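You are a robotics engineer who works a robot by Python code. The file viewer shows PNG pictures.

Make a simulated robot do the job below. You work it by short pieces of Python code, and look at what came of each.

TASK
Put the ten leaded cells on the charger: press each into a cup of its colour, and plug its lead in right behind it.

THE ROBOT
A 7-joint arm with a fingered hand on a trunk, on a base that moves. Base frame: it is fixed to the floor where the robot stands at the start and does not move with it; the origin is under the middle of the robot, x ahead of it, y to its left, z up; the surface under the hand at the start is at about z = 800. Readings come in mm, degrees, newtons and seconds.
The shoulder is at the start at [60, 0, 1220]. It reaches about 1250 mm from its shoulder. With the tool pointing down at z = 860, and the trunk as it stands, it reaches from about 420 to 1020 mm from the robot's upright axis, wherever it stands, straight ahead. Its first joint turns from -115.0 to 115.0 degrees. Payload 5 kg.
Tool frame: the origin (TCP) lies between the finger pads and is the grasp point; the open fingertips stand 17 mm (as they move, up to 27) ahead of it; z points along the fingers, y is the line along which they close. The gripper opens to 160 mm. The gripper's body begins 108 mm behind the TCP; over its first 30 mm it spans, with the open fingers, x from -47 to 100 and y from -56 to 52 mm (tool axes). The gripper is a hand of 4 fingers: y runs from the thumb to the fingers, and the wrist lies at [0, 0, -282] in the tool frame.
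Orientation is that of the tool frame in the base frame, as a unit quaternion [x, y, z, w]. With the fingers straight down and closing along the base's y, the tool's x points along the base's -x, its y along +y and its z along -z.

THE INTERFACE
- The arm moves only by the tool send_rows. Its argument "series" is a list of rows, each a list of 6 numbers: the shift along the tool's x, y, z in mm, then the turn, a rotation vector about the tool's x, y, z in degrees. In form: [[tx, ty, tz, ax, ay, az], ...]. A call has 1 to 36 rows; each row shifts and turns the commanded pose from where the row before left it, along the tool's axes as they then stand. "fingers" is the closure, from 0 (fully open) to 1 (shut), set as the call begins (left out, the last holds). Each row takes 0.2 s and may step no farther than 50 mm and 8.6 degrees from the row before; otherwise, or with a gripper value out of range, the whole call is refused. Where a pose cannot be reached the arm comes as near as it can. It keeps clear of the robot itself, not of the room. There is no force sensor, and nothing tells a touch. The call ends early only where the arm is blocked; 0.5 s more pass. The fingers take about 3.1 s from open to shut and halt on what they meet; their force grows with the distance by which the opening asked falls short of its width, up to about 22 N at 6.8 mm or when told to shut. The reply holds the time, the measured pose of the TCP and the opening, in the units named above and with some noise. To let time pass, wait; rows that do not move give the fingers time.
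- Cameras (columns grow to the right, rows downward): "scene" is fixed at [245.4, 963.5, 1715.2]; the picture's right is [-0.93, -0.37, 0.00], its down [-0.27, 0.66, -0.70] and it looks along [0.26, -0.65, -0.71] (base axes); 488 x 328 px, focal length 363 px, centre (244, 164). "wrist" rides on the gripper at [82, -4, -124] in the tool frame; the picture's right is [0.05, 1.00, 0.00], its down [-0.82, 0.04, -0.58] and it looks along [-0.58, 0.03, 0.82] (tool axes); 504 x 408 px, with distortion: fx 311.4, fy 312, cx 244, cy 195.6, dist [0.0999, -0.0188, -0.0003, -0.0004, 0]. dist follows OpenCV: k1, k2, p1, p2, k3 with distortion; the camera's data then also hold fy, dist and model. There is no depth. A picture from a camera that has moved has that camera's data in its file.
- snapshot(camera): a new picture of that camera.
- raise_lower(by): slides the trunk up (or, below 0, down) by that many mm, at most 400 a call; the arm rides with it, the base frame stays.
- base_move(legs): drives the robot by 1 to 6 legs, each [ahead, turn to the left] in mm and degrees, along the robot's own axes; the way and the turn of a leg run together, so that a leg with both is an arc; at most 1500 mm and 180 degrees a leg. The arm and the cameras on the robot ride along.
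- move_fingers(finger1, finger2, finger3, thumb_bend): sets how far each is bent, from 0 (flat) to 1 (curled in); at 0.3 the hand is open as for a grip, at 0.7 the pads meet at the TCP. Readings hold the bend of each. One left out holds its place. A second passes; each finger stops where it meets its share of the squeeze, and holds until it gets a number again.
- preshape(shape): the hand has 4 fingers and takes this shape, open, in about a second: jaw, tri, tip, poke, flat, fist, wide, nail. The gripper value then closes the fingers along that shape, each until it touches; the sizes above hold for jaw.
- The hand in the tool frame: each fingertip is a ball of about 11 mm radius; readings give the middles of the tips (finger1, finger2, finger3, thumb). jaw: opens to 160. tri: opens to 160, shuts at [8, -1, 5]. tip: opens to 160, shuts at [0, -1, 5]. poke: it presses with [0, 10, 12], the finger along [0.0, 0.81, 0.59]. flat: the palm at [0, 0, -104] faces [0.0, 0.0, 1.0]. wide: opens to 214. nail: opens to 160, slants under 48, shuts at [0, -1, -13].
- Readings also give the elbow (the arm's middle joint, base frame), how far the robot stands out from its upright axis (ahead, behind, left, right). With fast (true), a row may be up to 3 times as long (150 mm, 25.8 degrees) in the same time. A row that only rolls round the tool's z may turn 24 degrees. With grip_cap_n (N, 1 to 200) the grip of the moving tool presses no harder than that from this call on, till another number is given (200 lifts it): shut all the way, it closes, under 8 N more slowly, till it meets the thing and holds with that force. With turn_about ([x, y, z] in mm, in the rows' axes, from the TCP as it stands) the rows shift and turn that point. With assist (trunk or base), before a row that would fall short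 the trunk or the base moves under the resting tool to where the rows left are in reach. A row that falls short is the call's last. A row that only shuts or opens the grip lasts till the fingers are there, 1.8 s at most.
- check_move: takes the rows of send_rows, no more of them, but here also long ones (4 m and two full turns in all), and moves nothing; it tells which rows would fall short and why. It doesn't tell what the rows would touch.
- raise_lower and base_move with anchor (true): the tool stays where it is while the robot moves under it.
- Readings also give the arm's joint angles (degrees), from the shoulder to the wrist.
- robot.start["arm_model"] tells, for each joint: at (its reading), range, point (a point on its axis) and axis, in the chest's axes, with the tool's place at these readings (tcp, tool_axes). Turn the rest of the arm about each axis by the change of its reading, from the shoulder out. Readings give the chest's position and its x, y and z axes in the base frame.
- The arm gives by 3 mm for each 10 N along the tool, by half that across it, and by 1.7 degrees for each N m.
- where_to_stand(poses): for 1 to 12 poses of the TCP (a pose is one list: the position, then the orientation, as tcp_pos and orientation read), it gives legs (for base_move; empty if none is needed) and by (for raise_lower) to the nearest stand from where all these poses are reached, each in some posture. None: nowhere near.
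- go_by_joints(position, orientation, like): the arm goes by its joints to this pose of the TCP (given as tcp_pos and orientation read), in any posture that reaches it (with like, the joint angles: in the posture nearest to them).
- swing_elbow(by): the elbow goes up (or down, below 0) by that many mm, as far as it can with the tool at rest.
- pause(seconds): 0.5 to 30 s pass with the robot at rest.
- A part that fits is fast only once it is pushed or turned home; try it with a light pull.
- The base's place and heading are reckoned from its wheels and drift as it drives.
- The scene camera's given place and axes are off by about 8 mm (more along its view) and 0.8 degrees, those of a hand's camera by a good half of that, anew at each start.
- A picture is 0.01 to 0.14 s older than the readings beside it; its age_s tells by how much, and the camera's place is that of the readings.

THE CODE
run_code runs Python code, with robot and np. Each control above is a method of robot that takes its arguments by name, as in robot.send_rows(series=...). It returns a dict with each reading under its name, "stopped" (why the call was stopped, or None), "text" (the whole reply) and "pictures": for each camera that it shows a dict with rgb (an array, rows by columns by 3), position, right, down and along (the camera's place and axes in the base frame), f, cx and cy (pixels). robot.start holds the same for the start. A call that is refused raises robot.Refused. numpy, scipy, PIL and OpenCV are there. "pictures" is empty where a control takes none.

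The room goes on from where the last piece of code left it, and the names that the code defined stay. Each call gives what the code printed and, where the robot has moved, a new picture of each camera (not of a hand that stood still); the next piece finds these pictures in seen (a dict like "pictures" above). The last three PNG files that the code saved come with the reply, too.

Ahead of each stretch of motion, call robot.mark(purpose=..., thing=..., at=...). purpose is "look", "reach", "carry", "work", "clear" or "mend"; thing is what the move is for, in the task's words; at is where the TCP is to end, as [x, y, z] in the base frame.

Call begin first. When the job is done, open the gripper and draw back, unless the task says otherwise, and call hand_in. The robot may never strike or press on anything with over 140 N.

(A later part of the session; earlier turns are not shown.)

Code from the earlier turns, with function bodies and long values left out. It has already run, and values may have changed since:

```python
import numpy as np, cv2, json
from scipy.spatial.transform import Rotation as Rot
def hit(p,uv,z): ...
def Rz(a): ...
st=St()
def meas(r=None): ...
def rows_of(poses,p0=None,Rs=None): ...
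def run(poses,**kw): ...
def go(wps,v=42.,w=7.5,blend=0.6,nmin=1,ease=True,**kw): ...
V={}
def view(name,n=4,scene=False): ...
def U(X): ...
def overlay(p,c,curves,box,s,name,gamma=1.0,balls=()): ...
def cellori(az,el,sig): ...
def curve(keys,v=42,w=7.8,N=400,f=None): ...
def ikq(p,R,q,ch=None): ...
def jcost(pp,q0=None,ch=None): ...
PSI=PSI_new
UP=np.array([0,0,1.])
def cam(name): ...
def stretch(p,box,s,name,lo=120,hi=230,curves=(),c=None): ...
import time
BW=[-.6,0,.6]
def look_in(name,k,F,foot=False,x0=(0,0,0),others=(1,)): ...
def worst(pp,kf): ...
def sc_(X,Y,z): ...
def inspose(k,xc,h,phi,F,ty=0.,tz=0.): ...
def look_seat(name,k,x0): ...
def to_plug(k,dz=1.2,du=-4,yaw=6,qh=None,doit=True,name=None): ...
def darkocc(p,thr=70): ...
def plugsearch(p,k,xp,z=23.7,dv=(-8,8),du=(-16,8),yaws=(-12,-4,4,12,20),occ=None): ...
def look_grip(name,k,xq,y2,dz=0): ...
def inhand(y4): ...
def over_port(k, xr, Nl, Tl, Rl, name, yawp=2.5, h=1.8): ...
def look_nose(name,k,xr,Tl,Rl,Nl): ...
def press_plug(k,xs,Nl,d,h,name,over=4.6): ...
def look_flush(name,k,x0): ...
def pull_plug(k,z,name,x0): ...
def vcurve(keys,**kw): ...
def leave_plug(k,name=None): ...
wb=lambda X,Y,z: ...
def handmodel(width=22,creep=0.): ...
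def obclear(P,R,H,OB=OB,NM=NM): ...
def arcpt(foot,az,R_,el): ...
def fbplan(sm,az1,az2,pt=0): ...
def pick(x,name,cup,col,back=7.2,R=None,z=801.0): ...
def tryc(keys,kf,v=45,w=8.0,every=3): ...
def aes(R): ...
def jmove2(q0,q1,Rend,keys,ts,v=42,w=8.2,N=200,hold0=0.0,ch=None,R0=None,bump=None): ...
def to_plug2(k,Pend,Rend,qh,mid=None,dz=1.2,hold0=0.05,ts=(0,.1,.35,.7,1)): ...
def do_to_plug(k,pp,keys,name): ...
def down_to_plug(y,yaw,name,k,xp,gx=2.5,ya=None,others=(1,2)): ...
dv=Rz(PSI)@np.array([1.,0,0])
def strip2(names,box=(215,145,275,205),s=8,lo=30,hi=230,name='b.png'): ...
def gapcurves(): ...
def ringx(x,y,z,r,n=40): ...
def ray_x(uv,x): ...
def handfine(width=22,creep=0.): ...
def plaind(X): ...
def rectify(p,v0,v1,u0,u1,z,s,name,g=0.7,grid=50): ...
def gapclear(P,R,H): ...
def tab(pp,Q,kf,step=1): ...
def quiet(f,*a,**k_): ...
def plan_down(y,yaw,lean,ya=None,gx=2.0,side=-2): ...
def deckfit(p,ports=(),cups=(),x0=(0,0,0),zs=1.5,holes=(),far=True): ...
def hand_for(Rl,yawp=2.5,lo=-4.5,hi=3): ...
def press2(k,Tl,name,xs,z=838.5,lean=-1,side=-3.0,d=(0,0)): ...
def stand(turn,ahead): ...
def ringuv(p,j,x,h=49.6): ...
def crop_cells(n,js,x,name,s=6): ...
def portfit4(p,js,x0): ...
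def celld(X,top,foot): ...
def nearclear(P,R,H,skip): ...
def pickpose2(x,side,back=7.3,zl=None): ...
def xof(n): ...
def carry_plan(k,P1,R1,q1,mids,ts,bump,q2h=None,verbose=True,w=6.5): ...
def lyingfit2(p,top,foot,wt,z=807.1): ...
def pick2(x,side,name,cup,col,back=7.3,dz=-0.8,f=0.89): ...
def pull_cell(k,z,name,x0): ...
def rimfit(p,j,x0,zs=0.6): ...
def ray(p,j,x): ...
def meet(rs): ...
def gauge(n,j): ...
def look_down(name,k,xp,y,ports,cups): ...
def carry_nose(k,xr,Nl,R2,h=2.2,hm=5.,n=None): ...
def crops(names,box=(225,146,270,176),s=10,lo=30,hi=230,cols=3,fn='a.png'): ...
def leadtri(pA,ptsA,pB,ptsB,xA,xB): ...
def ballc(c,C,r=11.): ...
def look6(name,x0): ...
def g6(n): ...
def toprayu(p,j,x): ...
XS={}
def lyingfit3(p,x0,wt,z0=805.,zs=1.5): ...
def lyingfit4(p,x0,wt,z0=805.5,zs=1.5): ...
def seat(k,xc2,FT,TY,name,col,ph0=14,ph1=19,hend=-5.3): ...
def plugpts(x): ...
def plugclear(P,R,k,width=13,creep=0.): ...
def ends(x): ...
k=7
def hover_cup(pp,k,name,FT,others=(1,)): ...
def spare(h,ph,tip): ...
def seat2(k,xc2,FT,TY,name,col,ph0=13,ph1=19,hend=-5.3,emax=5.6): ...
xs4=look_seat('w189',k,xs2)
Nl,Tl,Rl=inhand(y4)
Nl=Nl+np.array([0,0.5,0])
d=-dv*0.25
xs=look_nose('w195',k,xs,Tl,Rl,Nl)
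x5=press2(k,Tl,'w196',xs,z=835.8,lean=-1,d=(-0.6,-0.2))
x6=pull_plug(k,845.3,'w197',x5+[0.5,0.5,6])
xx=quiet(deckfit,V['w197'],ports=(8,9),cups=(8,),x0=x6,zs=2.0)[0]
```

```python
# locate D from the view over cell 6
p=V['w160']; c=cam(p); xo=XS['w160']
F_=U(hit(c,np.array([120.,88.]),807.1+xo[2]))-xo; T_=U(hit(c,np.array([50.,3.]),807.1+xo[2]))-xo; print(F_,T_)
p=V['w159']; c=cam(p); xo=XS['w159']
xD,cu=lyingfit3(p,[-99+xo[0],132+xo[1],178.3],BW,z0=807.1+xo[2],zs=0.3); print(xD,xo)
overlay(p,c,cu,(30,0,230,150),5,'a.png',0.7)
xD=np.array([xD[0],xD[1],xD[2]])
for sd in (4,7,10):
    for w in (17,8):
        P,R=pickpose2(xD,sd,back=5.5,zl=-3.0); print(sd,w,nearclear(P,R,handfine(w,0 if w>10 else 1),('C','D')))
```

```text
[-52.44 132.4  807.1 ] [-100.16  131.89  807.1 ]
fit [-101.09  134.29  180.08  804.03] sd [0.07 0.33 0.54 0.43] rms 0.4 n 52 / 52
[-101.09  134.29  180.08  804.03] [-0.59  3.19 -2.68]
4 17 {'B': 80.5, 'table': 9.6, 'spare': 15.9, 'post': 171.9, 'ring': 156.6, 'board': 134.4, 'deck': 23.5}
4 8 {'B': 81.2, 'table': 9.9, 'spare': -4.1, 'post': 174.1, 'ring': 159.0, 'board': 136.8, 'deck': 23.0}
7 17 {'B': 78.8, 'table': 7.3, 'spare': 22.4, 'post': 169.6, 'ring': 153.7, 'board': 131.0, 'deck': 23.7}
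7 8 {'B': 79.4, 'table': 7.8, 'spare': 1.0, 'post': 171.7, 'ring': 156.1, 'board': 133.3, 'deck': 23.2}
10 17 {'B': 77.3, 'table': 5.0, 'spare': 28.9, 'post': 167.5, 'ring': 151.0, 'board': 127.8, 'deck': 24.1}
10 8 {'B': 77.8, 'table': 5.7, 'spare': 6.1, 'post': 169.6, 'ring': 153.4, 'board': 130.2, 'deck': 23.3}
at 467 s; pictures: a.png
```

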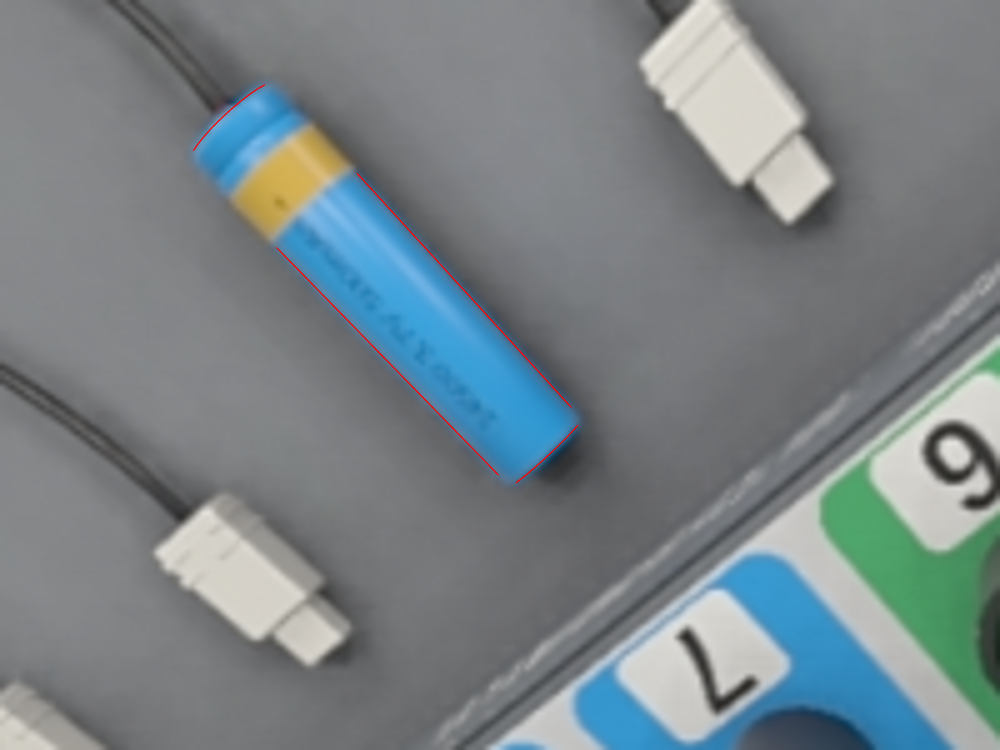

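```python
k=8; side=9
Pg,Rg=pickpose2(xD,side,back=5.5); g=U(Pg); a=U(st.p)
e=Rot.from_matrix(Rz(-PSI)@st.R@np.diag([-1.,1,-1])).as_euler('ZYX',degrees=True); print(a,e,g)
keysD=[[*a,180+e[0],3,-1],[a[0]+2,a[1]-4,885,180,2.5,0],[a[0]-4,a[1]-8,920,180,3,0],[-25,250,942,180,5,0],[-88,165,905,180,side,0],[g[0],g[1],g[2]+26,180,side,0]]
pp=vcurve(keysD,v=45,w=8.3); cst,E,Q=jcost(pp); print(len(pp),round(cst),E,np.round(Q[-1]),worst(pp[3:],7)); tab(pp,Q,7)
qD=Q[-1]; PD=pp[-1][0]
def keycarry(keys,q0,w=7.5,v=36):
    pc=curve(keys,v=v,w=w); cst,E,Q=jcost(pc,q0=q0); print(len(pc),round(cst),round(E,2),np.round(Q[-1]),np.abs(np.diff(Q,axis=0)).max().round(1)); return pc,Q
gk=U(PD)
print(np.abs(cellori(180,0,-side)-Rg).max(),np.abs(cellori(180,0,side)-Rg).max())
K1=[[*gk,180,0,-side],[-104,136,885,172,6,-side],[-114,160,935,135,16,-10],[-122,215,958,85,32,-13],[-110,285,968,45,54,-22],[-60,355,972,37,76,-36],[0,366,935,10+27,90,-54]]
print(np.abs(cellori(37,90,-54)-cellori(10,90,-27)).max())
pc,Qc=keycarry(K1,qD); tab(pc,Qc,7)
```

```text
[ 61.49 324.89 845.3 ] [ 0.89 -1.    3.  ] [-95.59 137.41 802.15]
10 774 0.00021752359890130708 [ 54.  43.   9. 128.  21.   4. -76.] {'sign': (156, 0), 'b2': (281, 6), 'b3': (740, 6), 'leads': (23, 0), 'cups': (44, 6), 'deck': (33, 6), 'table': (27, 6), 'posts': (307, 6)}
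0 [ 63. 323. 863.] [ 35.  54.  -8.  88.  14.  37. -57.] el 0 sig -3 azx 180 -21 leads
1 [ 61. 319. 906.] [ 35.  50.  -8.  89.  13.  40. -57.] el 0 sig -3 azx 180 -10 leads
2 [ 37. 302. 932.] [ 35.  45.  -8.  95.  14.  38. -58.] el 0 sig -4 azx 180 15 leads
3 [  3. 275. 940.] [ 35.  41.  -7. 103.  14.  34. -59.] el 0 sig -4 azx 180 23 leads
4 [-29. 246. 942.] [ 36.  38.  -6. 110.  15.  30. -60.] el 0 sig -5 azx 180 30 leads
5 [-57. 213. 934.] [ 39.  35.  -3. 118.  17.  24. -64.] el 0 sig -7 azx 180 39 leads
6 [-80. 180. 918.] [ 44.  34.   1. 124.  20.  17. -69.] el 0 sig -9 azx 180 43 leads
7 [-92. 153. 887.] [ 49.  36.   5. 128.  21.  11. -73.] el 0 sig -9 azx 180 43 leads
8 [-95. 140. 845.] [ 53.  41.   8. 128.  22.   6. -75.] el 0 sig -9 azx 180 44 table
9 [-96. 137. 828.] [ 54.  43.   9. 128.  21.   4. -76.] el 0 sig -9 azx 180 27 table
0.0013503512645831606 0.3128689300804617
2.220446049250313e-16
30 4387 16.02 [  37.   78.   36.   90.   61. -115.   62.] 16.0
0 [-98. 137. 842.] [ 54.  42.   8. 128.  22.   7. -75.] el 1 sig -9 azx 179 41 deck
1 [-103.  136.  877.] [ 54.  38.   7. 128.  24.  13. -72.] el 5 sig -9 azx 174 38 leads
2 [-106.  137.  897.] [ 54.  35.   7. 128.  27.  17. -68.] el 8 sig -9 azx 167 28 leads
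3 [-109.  140.  910.] [ 55.  34.   7. 129.  31.  18. -65.] el 10 sig -9 azx 160 22 leads
4 [-110.  145.  919.] [ 55.  33.   8. 129.  35.  19. -61.] el 12 sig -9 azx 153 22 leads
5 [-112.  151.  926.] [ 56.  32.   9. 130.  39.  18. -58.] el 13 sig -10 azx 146 25 leads
6 [-113.  157.  932.] [ 57.  31.  10. 131.  44.  17. -55.] el 15 sig -10 azx 139 30 leads
7 [-115.  162.  937.] [ 60.  31.  13. 132.  49.  15. -54.] el 17 sig -10 azx 132 34 leads
8 [-116.  168.  941.] [ 64.  31.  18. 133.  56.  12. -54.] el 19 sig -10 azx 125 38 leads
9 [-118.  175.  945.] [ 70.  32.  25. 134.  64.   7. -55.] el 21 sig -11 azx 118 41 leads
10 [-119.  182.  948.] [ 83.  36.  41. 136.  71.  -3. -59.] el 23 sig -11 azx 111 43 leads
11 [-120.  190.  951.] [ 93.  44.  55. 137.  66. -16. -50.] el 25 sig -11 azx 105 45 leads
12 [-121.  198.  954.] [ 96.  49.  61. 139.  59. -25. -39.] el 27 sig -12 azx 98 47 leads
13 [-122.  207.  956.] [ 97.  54.  65. 140.  54. -33. -28.] el 30 sig -12 azx 91 48 leads
14 [-122.  215.  958.] [ 97.  58.  68. 142.  50. -42. -19.] el 32 sig -13 azx 85 49 leads
15 [-122.  224.  960.] [ 95.  61.  69. 143.  46. -50. -10.] el 35 sig -14 azx 78 51 leads
16 [-121.  232.  961.] [ 92.  63.  69. 143.  44. -59.  -2.] el 37 sig -15 azx 72 53 leads
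17 [-120.  241.  963.] [ 88.  65.  69. 143.  43. -67.   6.] el 40 sig -16 azx 66 57 leads
18 [-118.  249.  964.] [ 84.  66.  68. 142.  43. -75.  13.] el 43 sig -17 azx 60 63 leads
19 [-116.  259.  965.] [ 79.  67.  67. 141.  43. -83.  20.] el 46 sig -18 azx 54 69 leads
20 [-114.  270.  967.] [ 74.  69.  66. 138.  44. -91.  26.] el 49 sig -20 azx 49 76 leads
21 [-110.  284.  968.] [ 68.  70.  64. 135.  44. -98.  32.] el 54 sig -22 azx 45 83 leads
22 [-103.  302.  969.] [  63.   71.   61.  131.   45. -104.   37.] el 59 sig -24 azx 42 86 leads
23 [-93. 321. 970.] [  59.   72.   58.  126.   45. -108.   41.] el 64 sig -27 azx 40 84 leads
24 [-79. 339. 971.] [  54.   73.   56.  120.   46. -112.   45.] el 69 sig -31 azx 38 80 leads
25 [-64. 353. 972.] [  50.   74.   52.  114.   47. -115.   48.] el 75 sig -35 azx 37 74 leads
26 [-47. 359. 969.] [  47.   74.   48.  108.   49. -115.   52.] el 80 sig -40 azx 37 63 leads
27 [-28. 364. 957.] [  43.   76.   43.  101.   53. -115.   57.] el 84 sig -45 azx 37 45 leads
28 [ -8. 366. 942.] [  39.   77.   39.   93.   57. -115.   60.] el 89 sig -51 azx 37 23 leads
29 [  0. 366. 935.] [  37.   78.   36.   90.   61. -115.   62.] el 90 sig 126 azx -143 14 leads
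at 467 s; pictures: none, as the robot has not moved
```

```python
def planD(side):
    Pg,Rg=pickpose2(xD,side,back=5.5); g=U(Pg)
    keysD=[[*a,180+e[0],3,-1],[a[0]+2,a[1]-4,885,180,2.5,0],[a[0]-4,a[1]-8,920,180,3,0],[-25,250,942,180,3,0],[-88,165,905,180,side,0],[g[0],g[1],g[2]+26,180,side,0]]
    pp=vcurve(keysD,v=45,w=8.3); cst,E,Q=jcost(pp); return pp,Q[-1]
for side in (9,6):
    ppD,qD=planD(side); gk=U(ppD[-1][0]); print('side',side,np.round(qD))
    K2=[[*gk,180,0,-side],[-106,137,885,170,0,-side],[-118,160,935,130,0,-6],[-128,205,952,70,2,-8],[-128,250,958,34,20,-10],[-115,300,965,30,48,-18],[-62,355,972,36,76,-35],[0,366,935,37,90,-54]]
    pc,Qc=keycarry(K2,qD,w=8.2)
tab(pc,Qc,7)
```

```text
side 9 [ 54.  43.   9. 128.  21.   4. -76.]
31 3296 0.0 [-17.  80. -41.  90. 122. -59.  61.] 9.8
side 6 [ 48.  43.   4. 127.  19.   7. -71.]
31 3095 0.0 [-18.  81. -42.  90. 123. -58.  61.] 9.2
0 [-98. 137. 842.] [ 47.  41.   3. 128.  20.   8. -70.] el 0 sig -6 azx 178 37 deck
1 [-104.  137.  876.] [ 44.  37.   0. 129.  23.  10. -66.] el 0 sig -6 azx 172 39 leads
2 [-109.  138.  897.] [ 40.  34.  -3. 130.  26.  12. -60.] el 0 sig -6 azx 164 29 leads
3 [-112.  142.  911.] [ 36.  32.  -7. 131.  29.  13. -53.] el 0 sig -6 azx 156 23 leads
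4 [-114.  147.  921.] [ 31.  31. -11. 131.  31.  14. -46.] el 0 sig -6 azx 148 24 leads
5 [-116.  153.  928.] [ 26.  31. -16. 131.  33.  16. -38.] el 0 sig -6 azx 140 28 leads
6 [-118.  158.  934.] [ 22.  31. -20. 130.  35.  17. -31.] el 0 sig -6 azx 132 33 leads
7 [-119.  164.  938.] [ 17.  32. -24. 130.  37.  18. -23.] el 0 sig -6 azx 124 37 leads
8 [-121.  169.  941.] [ 13.  32. -27. 129.  39.  19. -15.] el 0 sig -6 azx 116 40 leads
9 [-123.  174.  943.] [  9.  33. -31. 129.  40.  21.  -8.] el 0 sig -6 azx 108 43 leads
10 [-125.  180.  946.] [  5.  34. -34. 129.  42.  22.   0.] el 0 sig -7 azx 100 46 leads
11 [-126.  186.  947.] [  2.  35. -38. 128.  43.  23.   8.] el 1 sig -7 azx 92 48 leads
12 [-127.  192.  949.] [ -2.  36. -41. 127.  45.  25.  16.] el 1 sig -7 azx 84 50 leads
13 [-128.  199.  951.] [ -5.  38. -44. 126.  46.  27.  24.] el 2 sig -8 azx 76 53 leads
14 [-128.  207.  952.] [ -8.  40. -47. 125.  47.  29.  32.] el 2 sig -8 azx 68 57 leads
15 [-128.  214.  954.] [-10.  41. -49. 125.  49.  29.  39.] el 4 sig -8 azx 60 59 leads
16 [-128.  221.  955.] [-13.  42. -51. 125.  52.  29.  46.] el 6 sig -9 azx 53 63 leads
17 [-128.  228.  955.] [-15.  43. -52. 126.  55.  27.  52.] el 10 sig -9 azx 46 67 leads
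18 [-128.  237.  956.] [-18.  44. -54. 126.  59.  24.  58.] el 14 sig -9 azx 39 73 leads
19 [-128.  250.  958.] [-22.  45. -54. 127.  63.  18.  63.] el 20 sig -10 azx 34 82 leads
20 [-126.  264.  960.] [-24.  46. -53. 129.  68.  10.  64.] el 28 sig -12 azx 32 92 leads
21 [-123.  277.  962.] [-26.  47. -50. 129.  72.   0.  66.] el 35 sig -14 azx 31 101 leads
22 [-119.  290.  964.] [-28.  49. -49. 128.  76.  -8.  69.] el 43 sig -16 azx 30 106 leads
23 [-113.  304.  966.] [-31.  54. -49. 127.  81. -14.  71.] el 50 sig -19 azx 30 106 leads
24 [-103.  320.  968.] [-33.  59. -49. 124.  87. -19.  72.] el 58 sig -22 azx 31 101 leads
25 [-89. 337. 970.] [-33.  64. -49. 120.  92. -25.  72.] el 65 sig -27 azx 33 91 leads
26 [-72. 350. 972.] [-32.  69. -48. 116.  99. -31.  71.] el 72 sig -32 azx 35 79 leads
27 [-53. 358. 970.] [-29.  72. -47. 110. 107. -39.  68.] el 79 sig -38 azx 36 67 leads
28 [-32. 363. 959.] [-25.  76. -45. 102. 114. -46.  65.] el 84 sig -44 azx 37 48 leads
29 [ -9. 366. 942.] [-20.  79. -43.  94. 121. -54.  62.] el 88 sig -51 azx 37 23 leads
30 [  0. 366. 935.] [-18.  81. -42.  90. 123. -58.  61.] el 90 sig -54 azx 37 14 leads
at 467 s; pictures: none, as the robot has not moved
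```

```python
side=8; ppD,qD=planD(side)
assert 'every row is in reach' in robot.check_move(series=rows_of(ppD))['text']
leave_plug(7,'w198'); stretch(V['w198'],(215,145,275,205),16,'b.png',30,230)
Pg,Rg=pickpose2(xD,side,back=5.5)
robot.mark(purpose='reach',thing='blue cell for cup 2',at=[float(x) for x in Pg])
run(ppD); time.sleep(0.5)
p=view('w199',n=6,scene=True); c=cam(p)
x,cu=lyingfit2(p,*ends(xD),BW,z=803.5); print(x)
x4,cu=lyingfit4(p,x,BW,z0=803.5); print(x4)
overlay(p,c,cu,(140,60,380,280),4,'a.png',0.7)
```

```text
t 468.1 stop None tcp [789.9 561.8 850.3] err [1.93 4.08 5.  ] rot err [-0.06 -0.04 -0.03] w 23.2 J [34.4, 55.0, -7.7, 88.0, 13.6, 35.0, -57.6]
t 470.7 stop None tcp [579.8 428.4 829.8] err [-0.62  0.19  1.79] rot err [-0.13  0.03 -0.2 ] w 23.6 J [52.0, 43.0, 7.1, 127.8, 19.9, 4.9, -73.9]
fit [ -99.65  135.51 -179.98] sd [0.2  0.19 0.33] rms 0.53 n 48 / 52
[ -99.65  135.51 -179.98]
fit [ -99.76  135.61 -180.01  802.88] sd [0.3  0.14 0.21 0.45] rms 0.26 n 56 / 56
[ -99.76  135.61 -180.01  802.88]
at 471 s; pictures: scene, wrist, b.png, a.png
```

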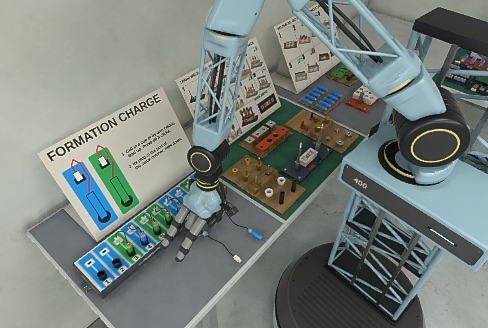

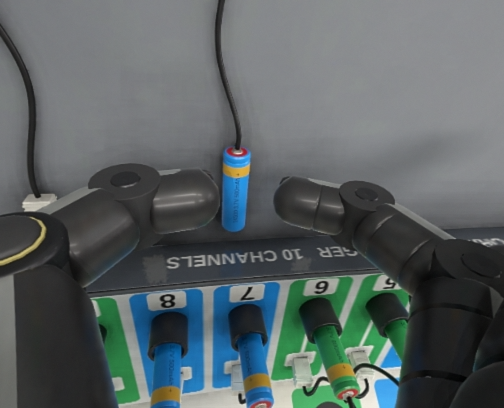

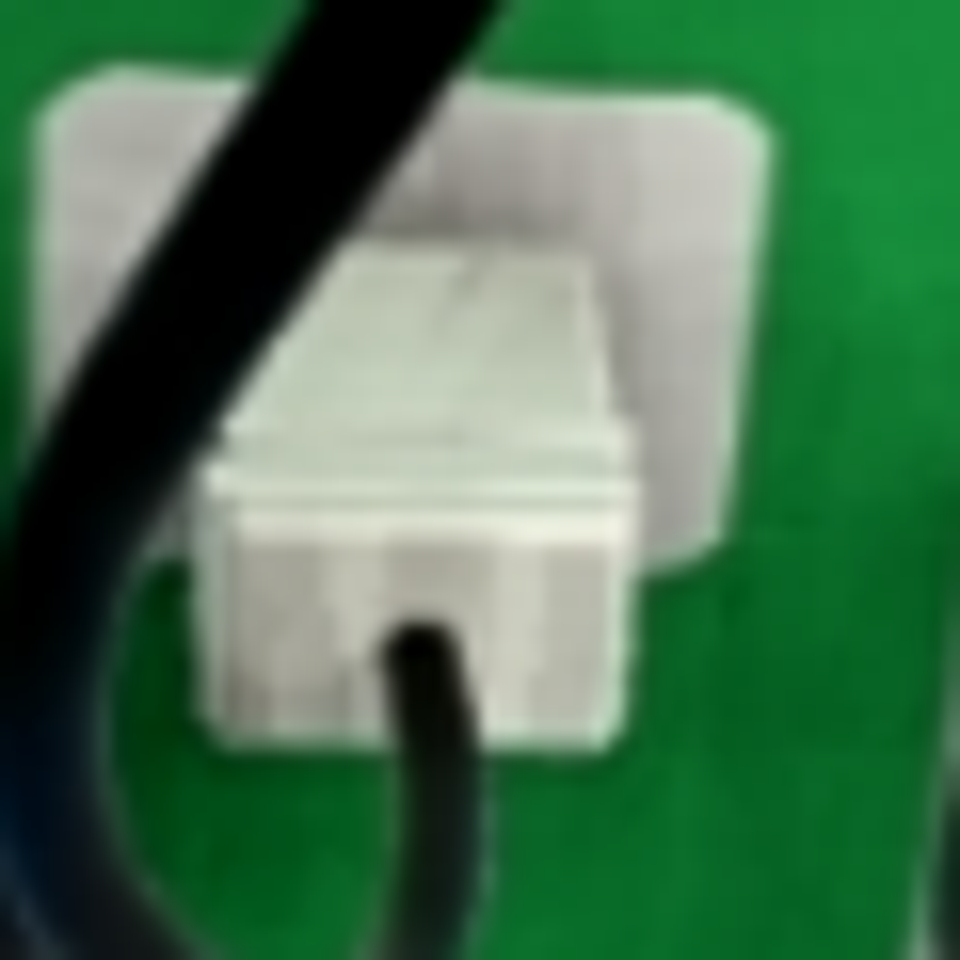

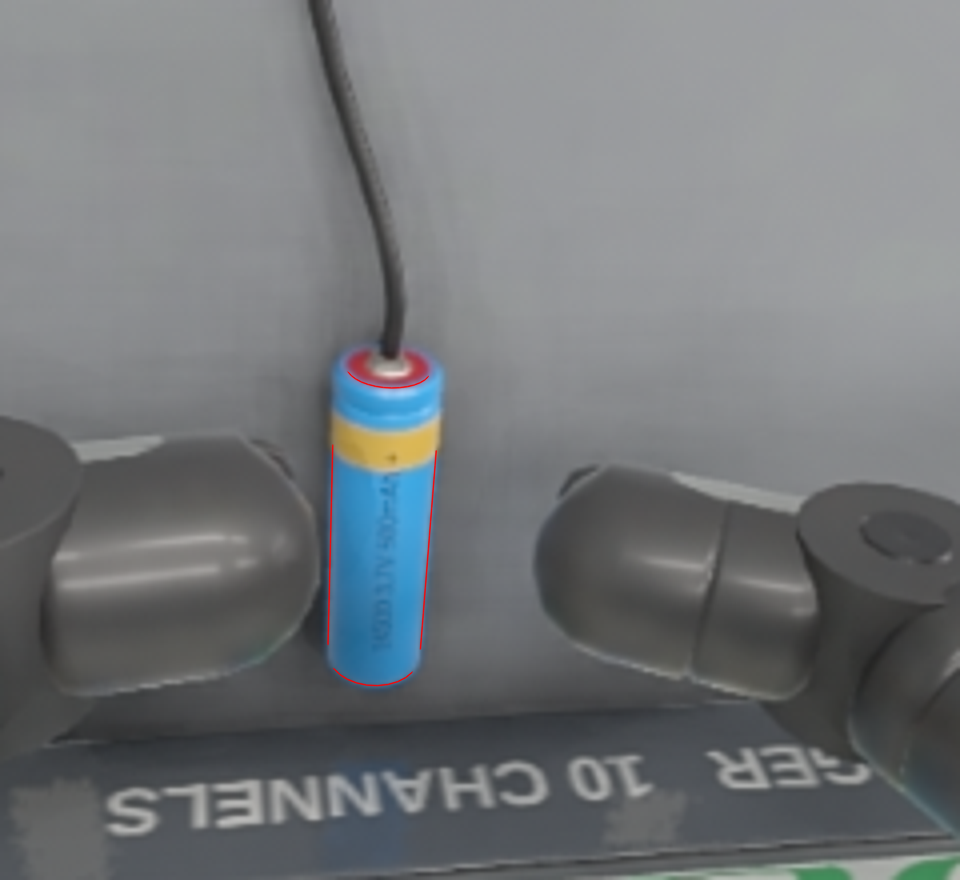

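```python
x=np.array([-99.76,135.5,180.0])
y=pick2(x,side,'w200',2,'blue',back=5.5,dz=-1.7); print(y)
```

```text
t 472.0 stop None tcp [581.3 431.6 803.5] err [-0.76  2.66  3.19] rot err [-0.13  0.03 -0.2 ] w 17.5 J [52.4, 46.5, 7.8, 126.4, 19.5, 2.7, -73.8]
t 473.3 stop None tcp [581.4 431.6 803.7] err [-0.66  2.66  3.39] rot err [-0.13  0.03 -0.2 ] w 6.9 J [52.4, 46.4, 7.8, 126.5, 19.5, 2.7, -73.8]
t 474.3 stop None tcp [581.9 429.3 827.3] err [-0.16  0.36  2.99] rot err [-0.13  0.03 -0.2 ] w 6.3 J [52.0, 43.3, 7.2, 127.5, 19.3, 4.8, -73.2]
fit [-43.81  -1.82  -3.43   0.01   0.01] sd [0.39 0.07 0.34 0.   0.01] rms 0.25 n 67 / 68
[[30.3, 110.1, -3.3], [-0.5, 13.0, -12.3], [-29.6, 101.8, 1.6], [0.1, -17.0, -14.5]]
[-43.81  -1.82  -3.43   0.01   0.01]
at 474 s; pictures: scene, wrist, a.png
```

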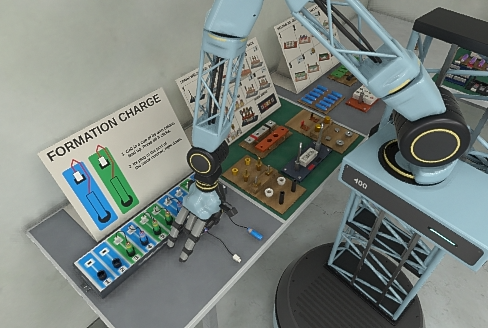

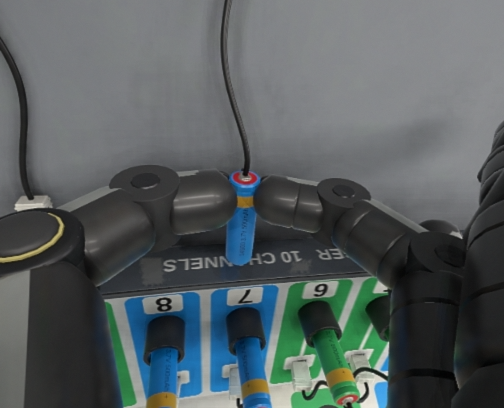

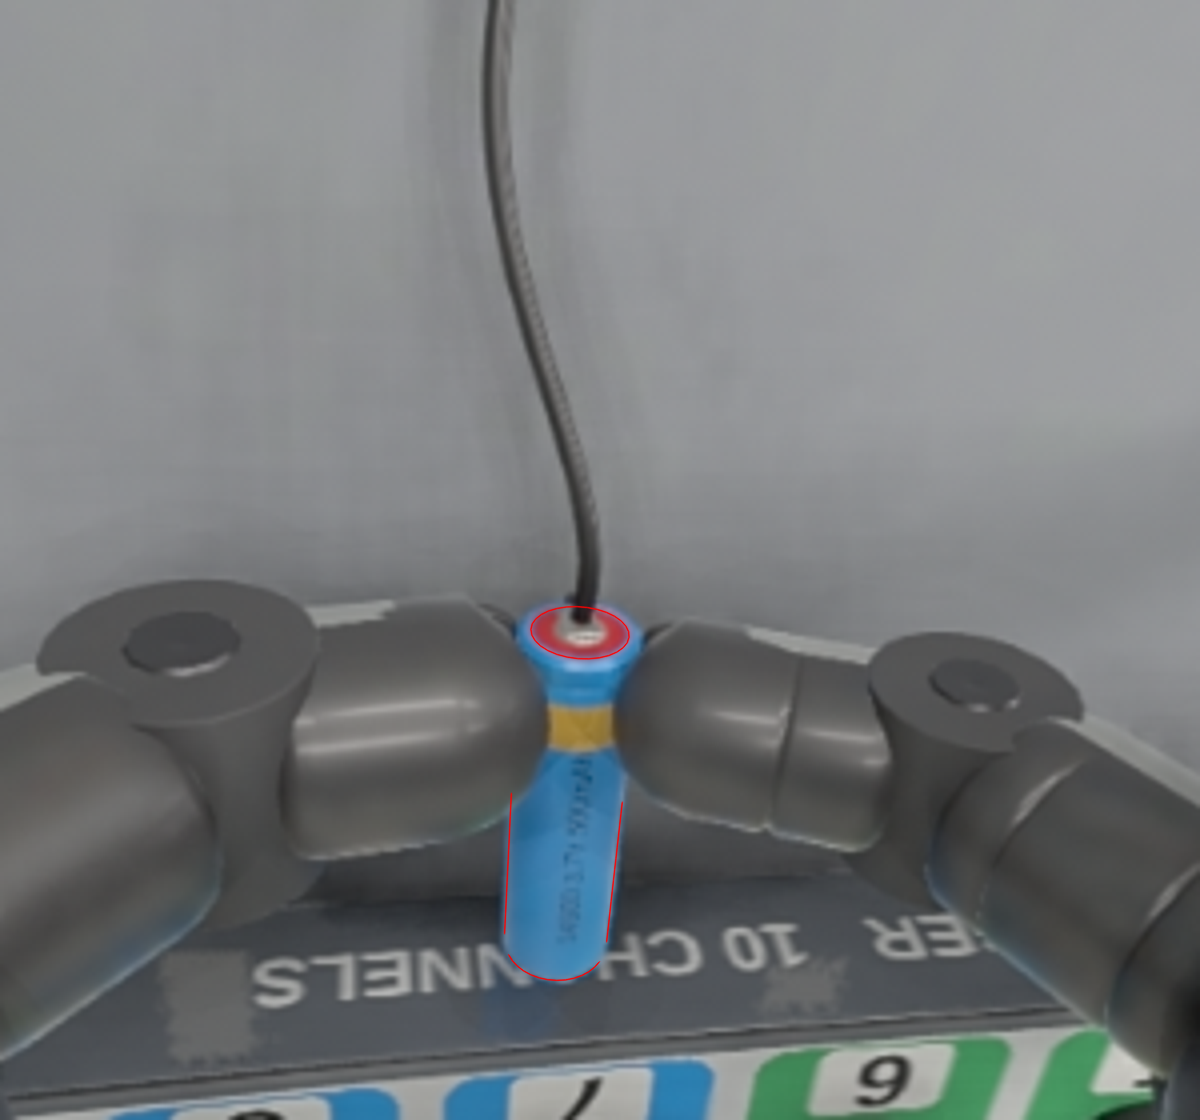

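```python
FT=y[:3].copy(); TY=y[3]; q1=np.array(st.last['joint angles']); gk=U(st.p)
for (a1,s1),(a2,s2),(a3,s3) in (((28,-10),(20,-22),(18,-35)),((30,-14),(28,-28),(28,-45)),((24,-8),(12,-15),(8,-25))):
    K2=[[*gk,180,0,-side],[-106,137,885,170,0,-side],[-118,160,935,130,0,-6],[-128,205,952,70,2,-6],[-128,250,958,36,18,-7],[-115,305,966,a1,47,s1],[-62,358,972,a2,76,s2],[0,366,935,a3,90,s3]]
    pc,Qc=keycarry(K2,q1,w=8.2)
K2=[[*gk,180,0,-side],[-106,137,885,170,0,-side],[-118,160,935,130,0,-6],[-128,205,952,70,2,-6],[-128,250,958,36,18,-7],[-115,305,966,28,47,-10],[-62,358,972,20,76,-22],[0,366,935,18,90,-35]]
pp,Q=keycarry(K2,q1,w=8.2); tab(pp,Q,7); print(robot.check_move(series=rows_of(pp))['text'])
```

```text
31 4120 0.21 [ -6.  73. -24.  90. 106. -72.  67.] 18.1
31 3566 0.21 [ -9.  75. -29.  90. 110. -68.  66.] 16.1
31 3944 0.13 [ -7.  74. -26.  90. 108. -70.  67.] 18.5
31 4120 0.21 [ -6.  73. -24.  90. 106. -72.  67.] 18.1
0 [-97. 138. 838.] [ 51.  42.   7. 128.  20.   6. -72.] el 0 sig -8 azx 178 37 deck
1 [-103.  137.  873.] [ 48.  37.   4. 130.  23.   8. -68.] el 0 sig -8 azx 173 40 leads
2 [-108.  138.  896.] [ 44.  34.   1. 131.  27.   9. -62.] el 0 sig -8 azx 165 31 leads
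3 [-111.  141.  910.] [ 39.  32.  -4. 132.  30.  11. -55.] el 0 sig -7 azx 157 26 leads
4 [-114.  147.  920.] [ 33.  31. -10. 131.  32.  13. -48.] el 0 sig -7 azx 149 25 leads
5 [-116.  152.  928.] [ 27.  31. -15. 131.  34.  15. -40.] el 0 sig -6 azx 141 28 leads
6 [-117.  158.  933.] [ 22.  31. -20. 130.  35.  17. -32.] el 0 sig -6 azx 133 32 leads
7 [-119.  163.  937.] [ 17.  31. -24. 130.  37.  18. -24.] el 0 sig -6 azx 125 36 leads
8 [-121.  168.  940.] [ 13.  32. -27. 129.  39.  20. -16.] el 0 sig -6 azx 117 39 leads
9 [-123.  174.  943.] [  9.  33. -31. 129.  40.  21.  -9.] el 0 sig -6 azx 109 42 leads
10 [-124.  179.  945.] [  6.  34. -34. 128.  42.  23.  -1.] el 0 sig -6 azx 101 44 leads
11 [-126.  185.  947.] [  2.  35. -37. 128.  43.  25.   7.] el 1 sig -6 azx 93 46 leads
12 [-127.  192.  949.] [ -1.  36. -40. 127.  45.  26.  15.] el 1 sig -6 azx 85 47 leads
13 [-128.  199.  951.] [ -4.  38. -43. 126.  46.  28.  22.] el 2 sig -6 azx 77 49 leads
14 [-128.  206.  952.] [ -6.  39. -46. 125.  48.  30.  30.] el 2 sig -6 azx 69 52 leads
15 [-128.  214.  954.] [ -8.  40. -48. 125.  50.  30.  37.] el 4 sig -6 azx 61 55 leads
16 [-128.  222.  955.] [-10.  41. -49. 125.  53.  29.  43.] el 6 sig -6 azx 53 57 leads
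17 [-128.  230.  956.] [-12.  41. -50. 126.  56.  27.  49.] el 10 sig -6 azx 46 62 leads
18 [-128.  241.  957.] [-15.  41. -50. 127.  60.  23.  54.] el 14 sig -7 azx 40 68 leads
19 [-128.  255.  959.] [-17.  41. -50. 128.  66.  16.  57.] el 20 sig -7 azx 35 76 leads
20 [-125.  270.  961.] [-14.  38. -41. 129.  74.   2.  53.] el 28 sig -8 azx 32 84 leads
21 [-122.  284.  963.] [ -3.  35. -24. 130.  68. -16.  61.] el 36 sig -9 azx 31 91 leads
22 [-118.  298.  965.] [ -3.  37. -20. 130.  65. -27.  69.] el 43 sig -9 azx 29 94 leads
23 [-112.  312.  967.] [ -5.  40. -20. 129.  67. -35.  73.] el 51 sig -11 azx 27 94 leads
24 [-102.  327.  969.] [ -8.  45. -20. 125.  73. -41.  74.] el 58 sig -13 azx 25 93 leads
25 [-90. 340. 970.] [-10.  49. -21. 121.  80. -47.  73.] el 64 sig -16 azx 23 89 leads
26 [-76. 352. 972.] [-11.  54. -22. 116.  87. -53.  72.] el 71 sig -19 azx 21 84 leads
27 [-59. 359. 972.] [-11.  59. -23. 110.  93. -58.  71.] el 77 sig -23 azx 20 75 leads
28 [-37. 363. 962.] [-10.  64. -23. 103.  98. -64.  70.] el 83 sig -27 azx 19 54 leads
29 [-11. 366. 943.] [ -7.  71. -24.  94. 104. -69.  68.] el 88 sig -33 azx 18 25 leads
30 [  0. 366. 935.] [ -6.  73. -24.  90. 106. -72.  67.] el 90 sig 145 azx 198 14 leads
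every row is in reach
fingertips at the last pose, as now bent (base frame): [[677.0, 529.0, 967.0], [725.0, 614.0, 938.0], [686.0, 534.0, 907.0], [741.0, 639.0, 938.0]]
at 474 s; pictures: scene, wrist
```

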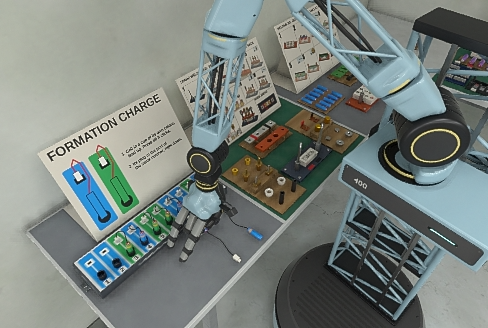

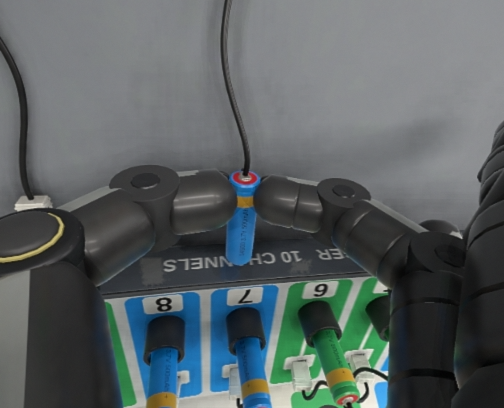

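```python
best=[]
for s0 in (-9,-11,-13):
  for (a1,s1),(a2,s2),(a3,s3) in (((30,-18),(28,-28),(26,-43)),((28,-18),(26,-26),(24,-41)),((30,-20),(30,-30),(30,-47))):
    K2=[[*gk,180,0,-side],[-106,137,885,170,0,-side],[-118,160,935,130,0,-6],[-128,205,952,70,2,-8],[-128,250,958,34,20,s0],[-115,300,965,a1,48,s1],[-62,355,972,a2,76,s2],[0,366,935,a3,90,s3]]
    print(s0,a1,s1,end=' '); pc,Qc=keycarry(K2,q1,w=8.2); best.append((np.sum(np.diff(Qc,axis=0)**2),pc,Qc))
_,pp,Q=min(best,key=lambda t:t[0]); tab(pp[16:],Q[16:],7); print(robot.check_move(series=rows_of(pp))['text'])
```

```text
-9 30 -18 31 3167 0.0 [-17.  80. -40.  90. 121. -59.  61.] 9.7
-9 28 -18 31 5518 0.01 [ -35.  133. -103.   90.   50.   54.  168.] 15.7
-9 30 -20 31 5412 0.01 [ -35.  133. -103.   90.   51.   54.  168.] 15.5
-11 30 -18 31 3324 0.0 [-19.  82. -44.  90. 126. -56.  59.] 9.1
-11 28 -18 31 5296 0.01 [ -35.  133. -103.   90.   50.   54.  168.] 15.7
-11 30 -20 31 5208 0.0 [ -35.  133. -103.   90.   51.   54.  168.] 15.5
-13 30 -18 31 3624 0.01 [-20.  83. -46.  90. 128. -55.  58.] 12.3
-13 28 -18 31 5239 0.01 [ -35.  133. -103.   90.   50.   54.  168.] 15.8
-13 30 -20 31 5145 0.0 [ -35.  133. -103.   90.   50.   54.  168.] 15.6
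0 [-128.  220.  954.] [-12.  42. -51. 125.  52.  29.  45.] el 6 sig -8 azx 53 62 leads
1 [-128.  228.  955.] [-15.  42. -52. 126.  55.  27.  51.] el 9 sig -8 azx 46 66 leads
2 [-128.  237.  956.] [-17.  43. -53. 127.  59.  24.  56.] el 14 sig -9 azx 39 71 leads
3 [-128.  249.  958.] [-20.  44. -53. 128.  63.  18.  61.] el 20 sig -9 azx 34 80 leads
4 [-127.  263.  960.] [-23.  44. -51. 129.  69.   9.  61.] el 27 sig -11 azx 32 89 leads
5 [-123.  276.  962.] [-24.  45. -48. 129.  73.  -1.  63.] el 34 sig -13 azx 31 99 leads
6 [-119.  289.  963.] [-26.  47. -46. 129.  77.  -9.  66.] el 42 sig -16 azx 31 106 leads
7 [-114.  302.  965.] [-28.  52. -46. 127.  82. -16.  68.] el 49 sig -18 azx 30 107 leads
8 [-105.  318.  968.] [-30.  56. -46. 124.  87. -22.  70.] el 57 sig -21 azx 29 103 leads
9 [-91. 335. 970.] [-30.  61. -46. 121.  92. -27.  71.] el 64 sig -23 azx 29 94 leads
10 [-74. 349. 972.] [-30.  66. -45. 116.  98. -33.  71.] el 72 sig -26 azx 28 82 leads
11 [-55. 357. 971.] [-28.  70. -45. 110. 105. -40.  69.] el 78 sig -30 azx 28 69 leads
12 [-33. 363. 960.] [-24.  74. -43. 103. 113. -48.  66.] el 84 sig -35 azx 27 49 leads
13 [-10. 366. 942.] [-19.  78. -41.  94. 119. -56.  62.] el 88 sig -41 azx 26 24 leads
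14 [  0. 366. 935.] [-17.  80. -40.  90. 121. -59.  61.] el 90 sig -43 azx 26 14 leads
every row is in reach
fingertips at the last pose, as now bent (base frame): [[677.0, 529.0, 967.0], [725.0, 614.0, 938.0], [686.0, 534.0, 907.0], [741.0, 640.0, 938.0]]
at 474 s; pictures: scene, wrist
```

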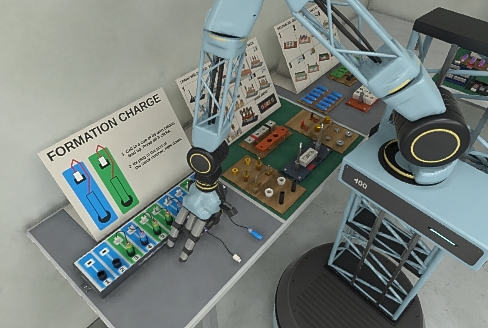

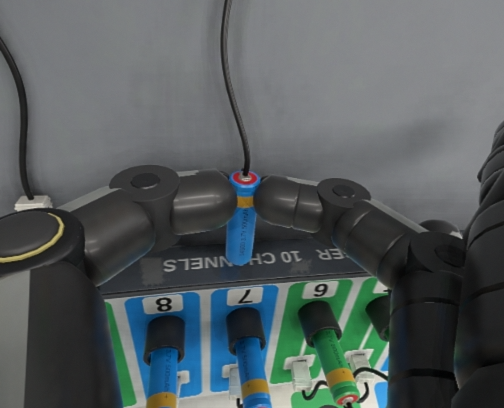

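```python
def robust(pc,q0,i0=14,dl=(-4,4)):
    cst,E,Q=jcost(pc,q0=q0); res=[(cst,np.abs(np.diff(Q,axis=0)).max(),Q[-1][2])]
    for d in dl:
        qq=Q[i0+1].copy(); qq[2]+=d; qq[0]+=d*0.6; qq=ikq(*pc[i0],qq,None)[0]
        c2,E2,Q2=jcost(pc[i0+1:],q0=qq); res.append((qq[2]-Q[i0+1][2],np.abs(np.diff(Q2,axis=0)).max(),Q2[-1][2]))
    return res,Q
import time as _t
t0=_t.time(); cands=[]
for (v4,u4),(a0,e0_,s0),(a1,s1) in [((-128,250),(34,20,-9),(30,-17)),((-128,250),(34,20,-9),(31,-16)),((-140,215),(24,18,-6),(24,-12)),((-140,215),(24,18,-6),(24,-10)),((-140,215),(22,18,-4),(24,-10)),((-140,215),(24,18,-6),(27,-14))]:
    K2=[[*gk,180,0,-side],[-106,137,885,170,0,-side],[-118,152,932,130,0,-6],[v4,u4-38,948,66,2,-7],[v4,u4,952,a0,e0_,s0],[-120,285,965,a1,48,s1],[-62,355,972,28,76,-28],[0,366,935,26,90,-43]]
    pc=curve(K2,v=36,w=8.2); res,Qc=robust(pc,q1); print((v4,u4),(a0,e0_,s0),(a1,s1),len(pc),np.round(res,1).tolist()); cands.append((pc,Qc))
print(_t.time()-t0)
```

```text
(-128, 250) (34, 20, -9) (30, -17) 31 [[3428.4, 14.4, -33.5], [-1.2, 16.3, -32.4], [1.3, 12.9, -34.8]]
(-128, 250) (34, 20, -9) (31, -16) 31 [[3822.3, 18.0, -29.1], [-1.2, 19.4, -28.3], [1.3, 16.1, -30.5]]
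(-140, 215) (24, 18, -6) (24, -12) 32 [[3691.7, 16.9, -32.0], [-1.2, 19.2, -31.2], [1.3, 14.8, -33.2]]
(-140, 215) (24, 18, -6) (24, -10) 32 [[4131.6, 19.8, -28.3], [-1.2, 21.1, -28.0], [1.3, 18.5, -28.8]]
(-140, 215) (22, 18, -4) (24, -10) 32 [[4206.0, 20.0, -27.0], [-1.2, 20.9, -27.3], [1.3, 18.8, -27.3]]
(-140, 215) (24, 18, -6) (27, -14) 32 [[3685.7, 16.8, -31.9], [-1.2, 19.1, -31.0], [1.3, 14.8, -33.2]]
0.6478888988494873
at 474 s; pictures: none, as the robot has not moved
```

```python
def mk(s0,a1,s1): return curve([[*gk,180,0,-side],[-106,137,885,170,0,-side],[-118,160,935,130,0,-6],[-128,205,952,70,2,-8],[-128,250,958,34,20,s0],[-115,300,965,a1,48,s1],[-62,355,972,28,76,-28],[0,366,935,26,90,-43]],v=36,w=8.2)
for s0,a1,s1 in ((-9,30,-18),(-9,30,-17.6),(-9,30,-17.3),(-11,30,-17.5),(-11,30,-17)):
    res,Qc=robust(mk(s0,a1,s1),q1,dl=(-12,-6,6,12)); print(s0,a1,s1,np.round(res,1).tolist())
```

```text
-9 30 -18 [[3167.4, 9.7, -40.1], [-3.2, 12.5, -36.8], [-1.7, 10.9, -38.3], [1.9, 9.2, -42.5], [3.9, 12.6, -45.0]]
-9 30 -17.6 [[3195.1, 10.6, -38.5], [-3.2, 13.8, -35.3], [-1.7, 12.0, -36.8], [1.9, 9.4, -40.9], [3.9, 9.3, -43.5]]
-9 30 -17.3 [[3226.5, 11.2, -37.5], [-3.2, 15.0, -34.5], [-1.7, 12.9, -35.8], [1.9, 9.8, -39.7], [3.9, 9.2, -42.3]]
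-11 30 -17.5 [[3284.7, 9.9, -41.9], [-3.2, 13.5, -39.2], [-1.7, 11.6, -40.3], [1.9, 10.3, -43.9], [3.9, 14.2, -45.5]]
-11 30 -17 [[3314.3, 11.2, -40.2], [-3.2, 14.7, -37.7], [-1.7, 13.0, -38.7], [1.9, 9.5, -42.2], [3.9, 12.4, -44.2]]
at 474 s; pictures: none, as the robot has not moved
```

```python
pp=mk(-9,30,-17.5)
assert 'every row is in reach' in robot.check_move(series=rows_of(pp))['text']
xc,y=hover_cup(pp,k,'w201',FT)
```

```text
t 481.0 stop None tcp [743.8 616.6 937.5] err [1.52 0.7  2.5 ] rot err [ 0.11 -0.15  0.21] w 6.2 J [-16.5, 79.1, -39.5, 90.4, 120.3, -59.3, 61.9]
fit [-1.    2.75 -3.41] sd [0.18 0.05 0.27] rms 0.31 n 109 / 112
fit [-43.34  -2.1   -2.61   0.    -0.01] sd [0.49 0.12 0.5  0.   0.01] rms 0.31 n 55 / 68
[-43.34  -2.1   -2.61   0.    -0.01]
at 482 s; pictures: scene, wrist, a.png
```

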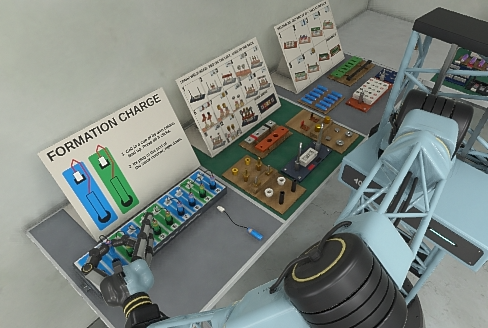

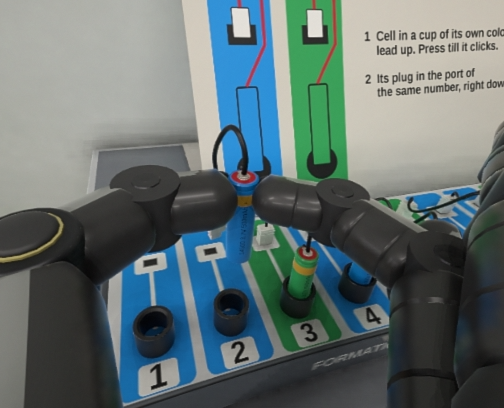

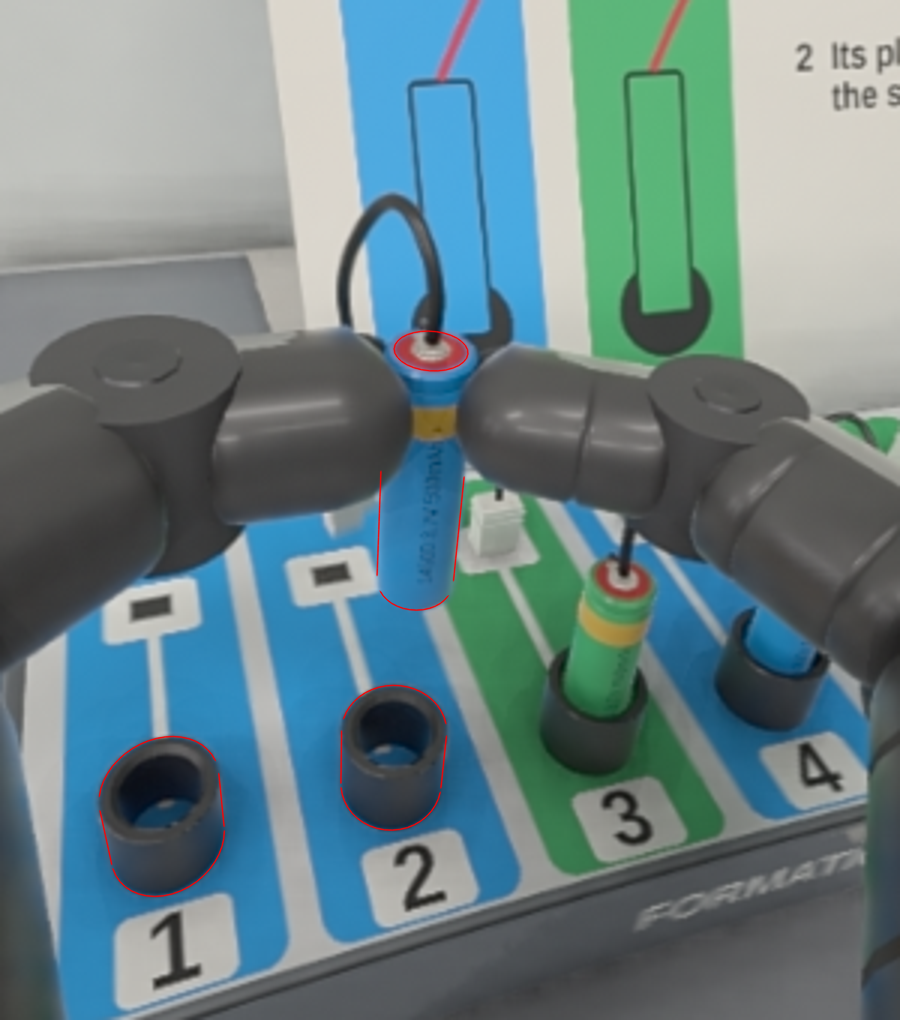

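```python
print(y,st.last['fingertips'])
FT=np.array([-43.6,-2.05,-2.8]); TY=0.003; xc=np.array([-0.8,2.7,-3.5])
go([inspose(k,xc,36,15,FT,TY)+(14,),inspose(k,xc,21,15,FT,TY)+(9,)],w=5); time.sleep(0.4)
xc2,y=look_in('w202',k,FT,x0=xc); print(y,st.last['fingertips'])
```

```text
[-43.34  -2.1   -2.61   0.    -0.01] [[30.3, 110.1, -3.3], [0.6, 12.5, -11.5], [-29.6, 101.8, 1.6], [0.1, -17.0, -14.5]]
t 483.3 stop None tcp [745.  618.7 898.3] err [0.72 1.22 2.39] rot err [0.06 0.2  0.06] w 6.2 J [-16.0, 82.8, -38.5, 88.4, 119.3, -59.0, 64.4]
fit [-1.16  2.6  -3.45] sd [0.19 0.05 0.24] rms 0.38 n 91 / 92
fit [-44.05  -2.17  -2.46   0.     0.01] sd [0.44 0.11 0.63 0.   0.01] rms 0.38 n 46 / 54
foot rel deck [ 0.72  0.13 20.49] with F [ 0.36  0.1  20.95]
[-44.05  -2.17  -2.46   0.     0.01] [[30.3, 110.1, -3.3], [0.6, 12.5, -11.5], [-29.6, 101.8, 1.6], [0.1, -17.0, -14.5]]
at 483 s; pictures: scene, wrist, a.png
```

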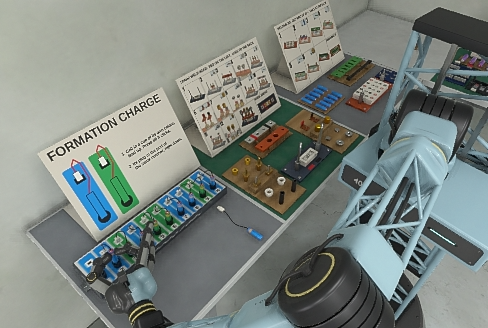

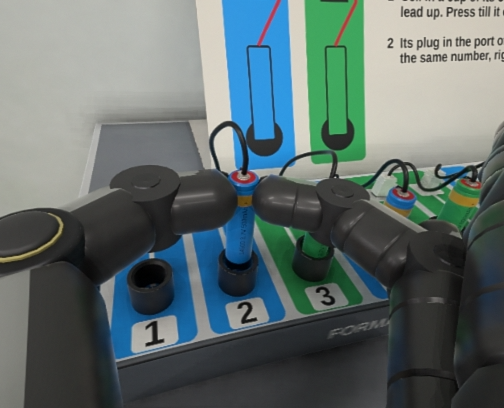

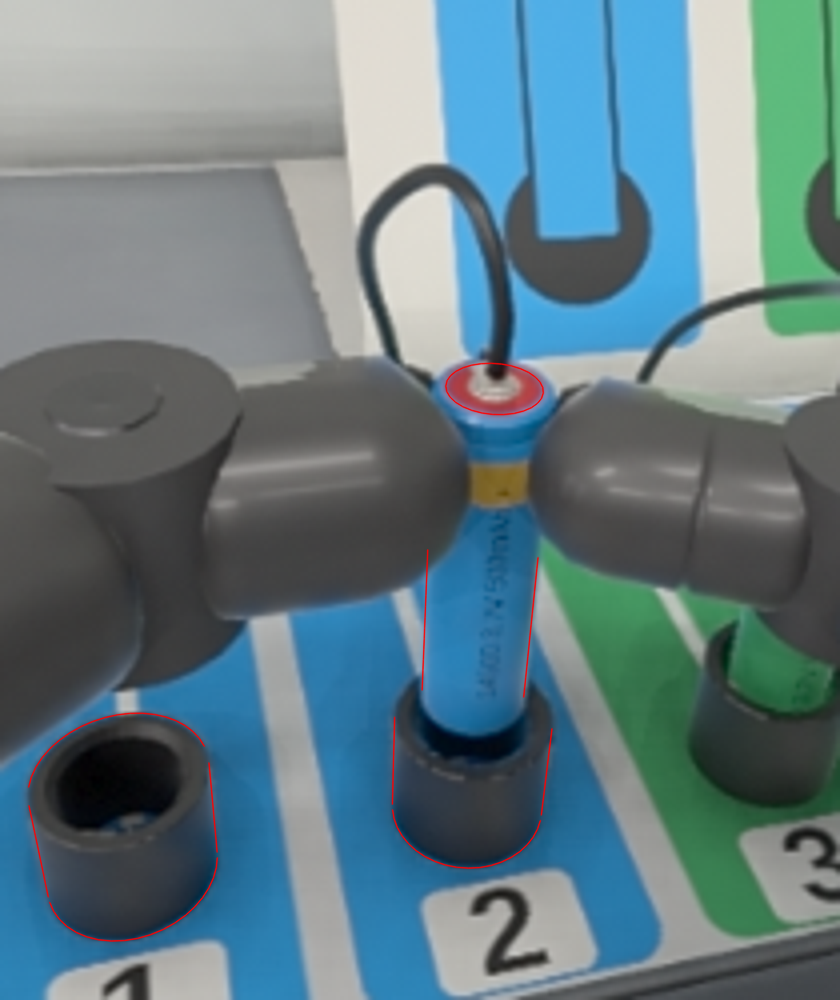

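```python
FT=np.array([-43.8,-2.15,-2.6]); TY=0.003; xc2=np.array([-1.05,2.6,-3.45])
xs=seat(k,xc2,FT,TY,'w203','blue',ph0=15); print(xs,gauge('w203',0))
```

```text
t 484.6 stop None tcp [743.  619.  886.8] err [-0.57  1.58  2.84] rot err [0.06 0.1  0.12] w 6.1 J [-13.8, 83.8, -36.7, 84.1, 122.6, -63.3, 61.2]
t 486.6 stop None tcp [745.2 619.2 874.8] err [1.63 1.78 4.94] rot err [0.24 0.18 0.15] w 3.5 J [-13.8, 84.8, -36.9, 83.3, 123.2, -63.1, 61.3]
fit [-1.42  2.44 -7.29] sd [0.6  0.26 0.75] rms 0.49 n 35 / 36
fit [ 0.59  0.22 49.38] sd [0.76 0.31 0.51] rms 0.32 n 32 / 32
fit [ 0.13 -0.   49.69] sd [0.4  0.34 0.28] rms 0.25 n 32 / 32
top vs neighbour -0.3113352411639383 [[30.1, 101.2, 2.1], [0.6, 12.5, -11.5], [-30.1, 95.6, 4.7], [0.3, -15.5, -12.9]]
[  0.75 367.84 869.86]
[-1.42  2.44 -7.29] (np.float64(204.02), np.float64(272.9), np.float64(68.88))
at 487 s; pictures: scene, wrist, a.png
```

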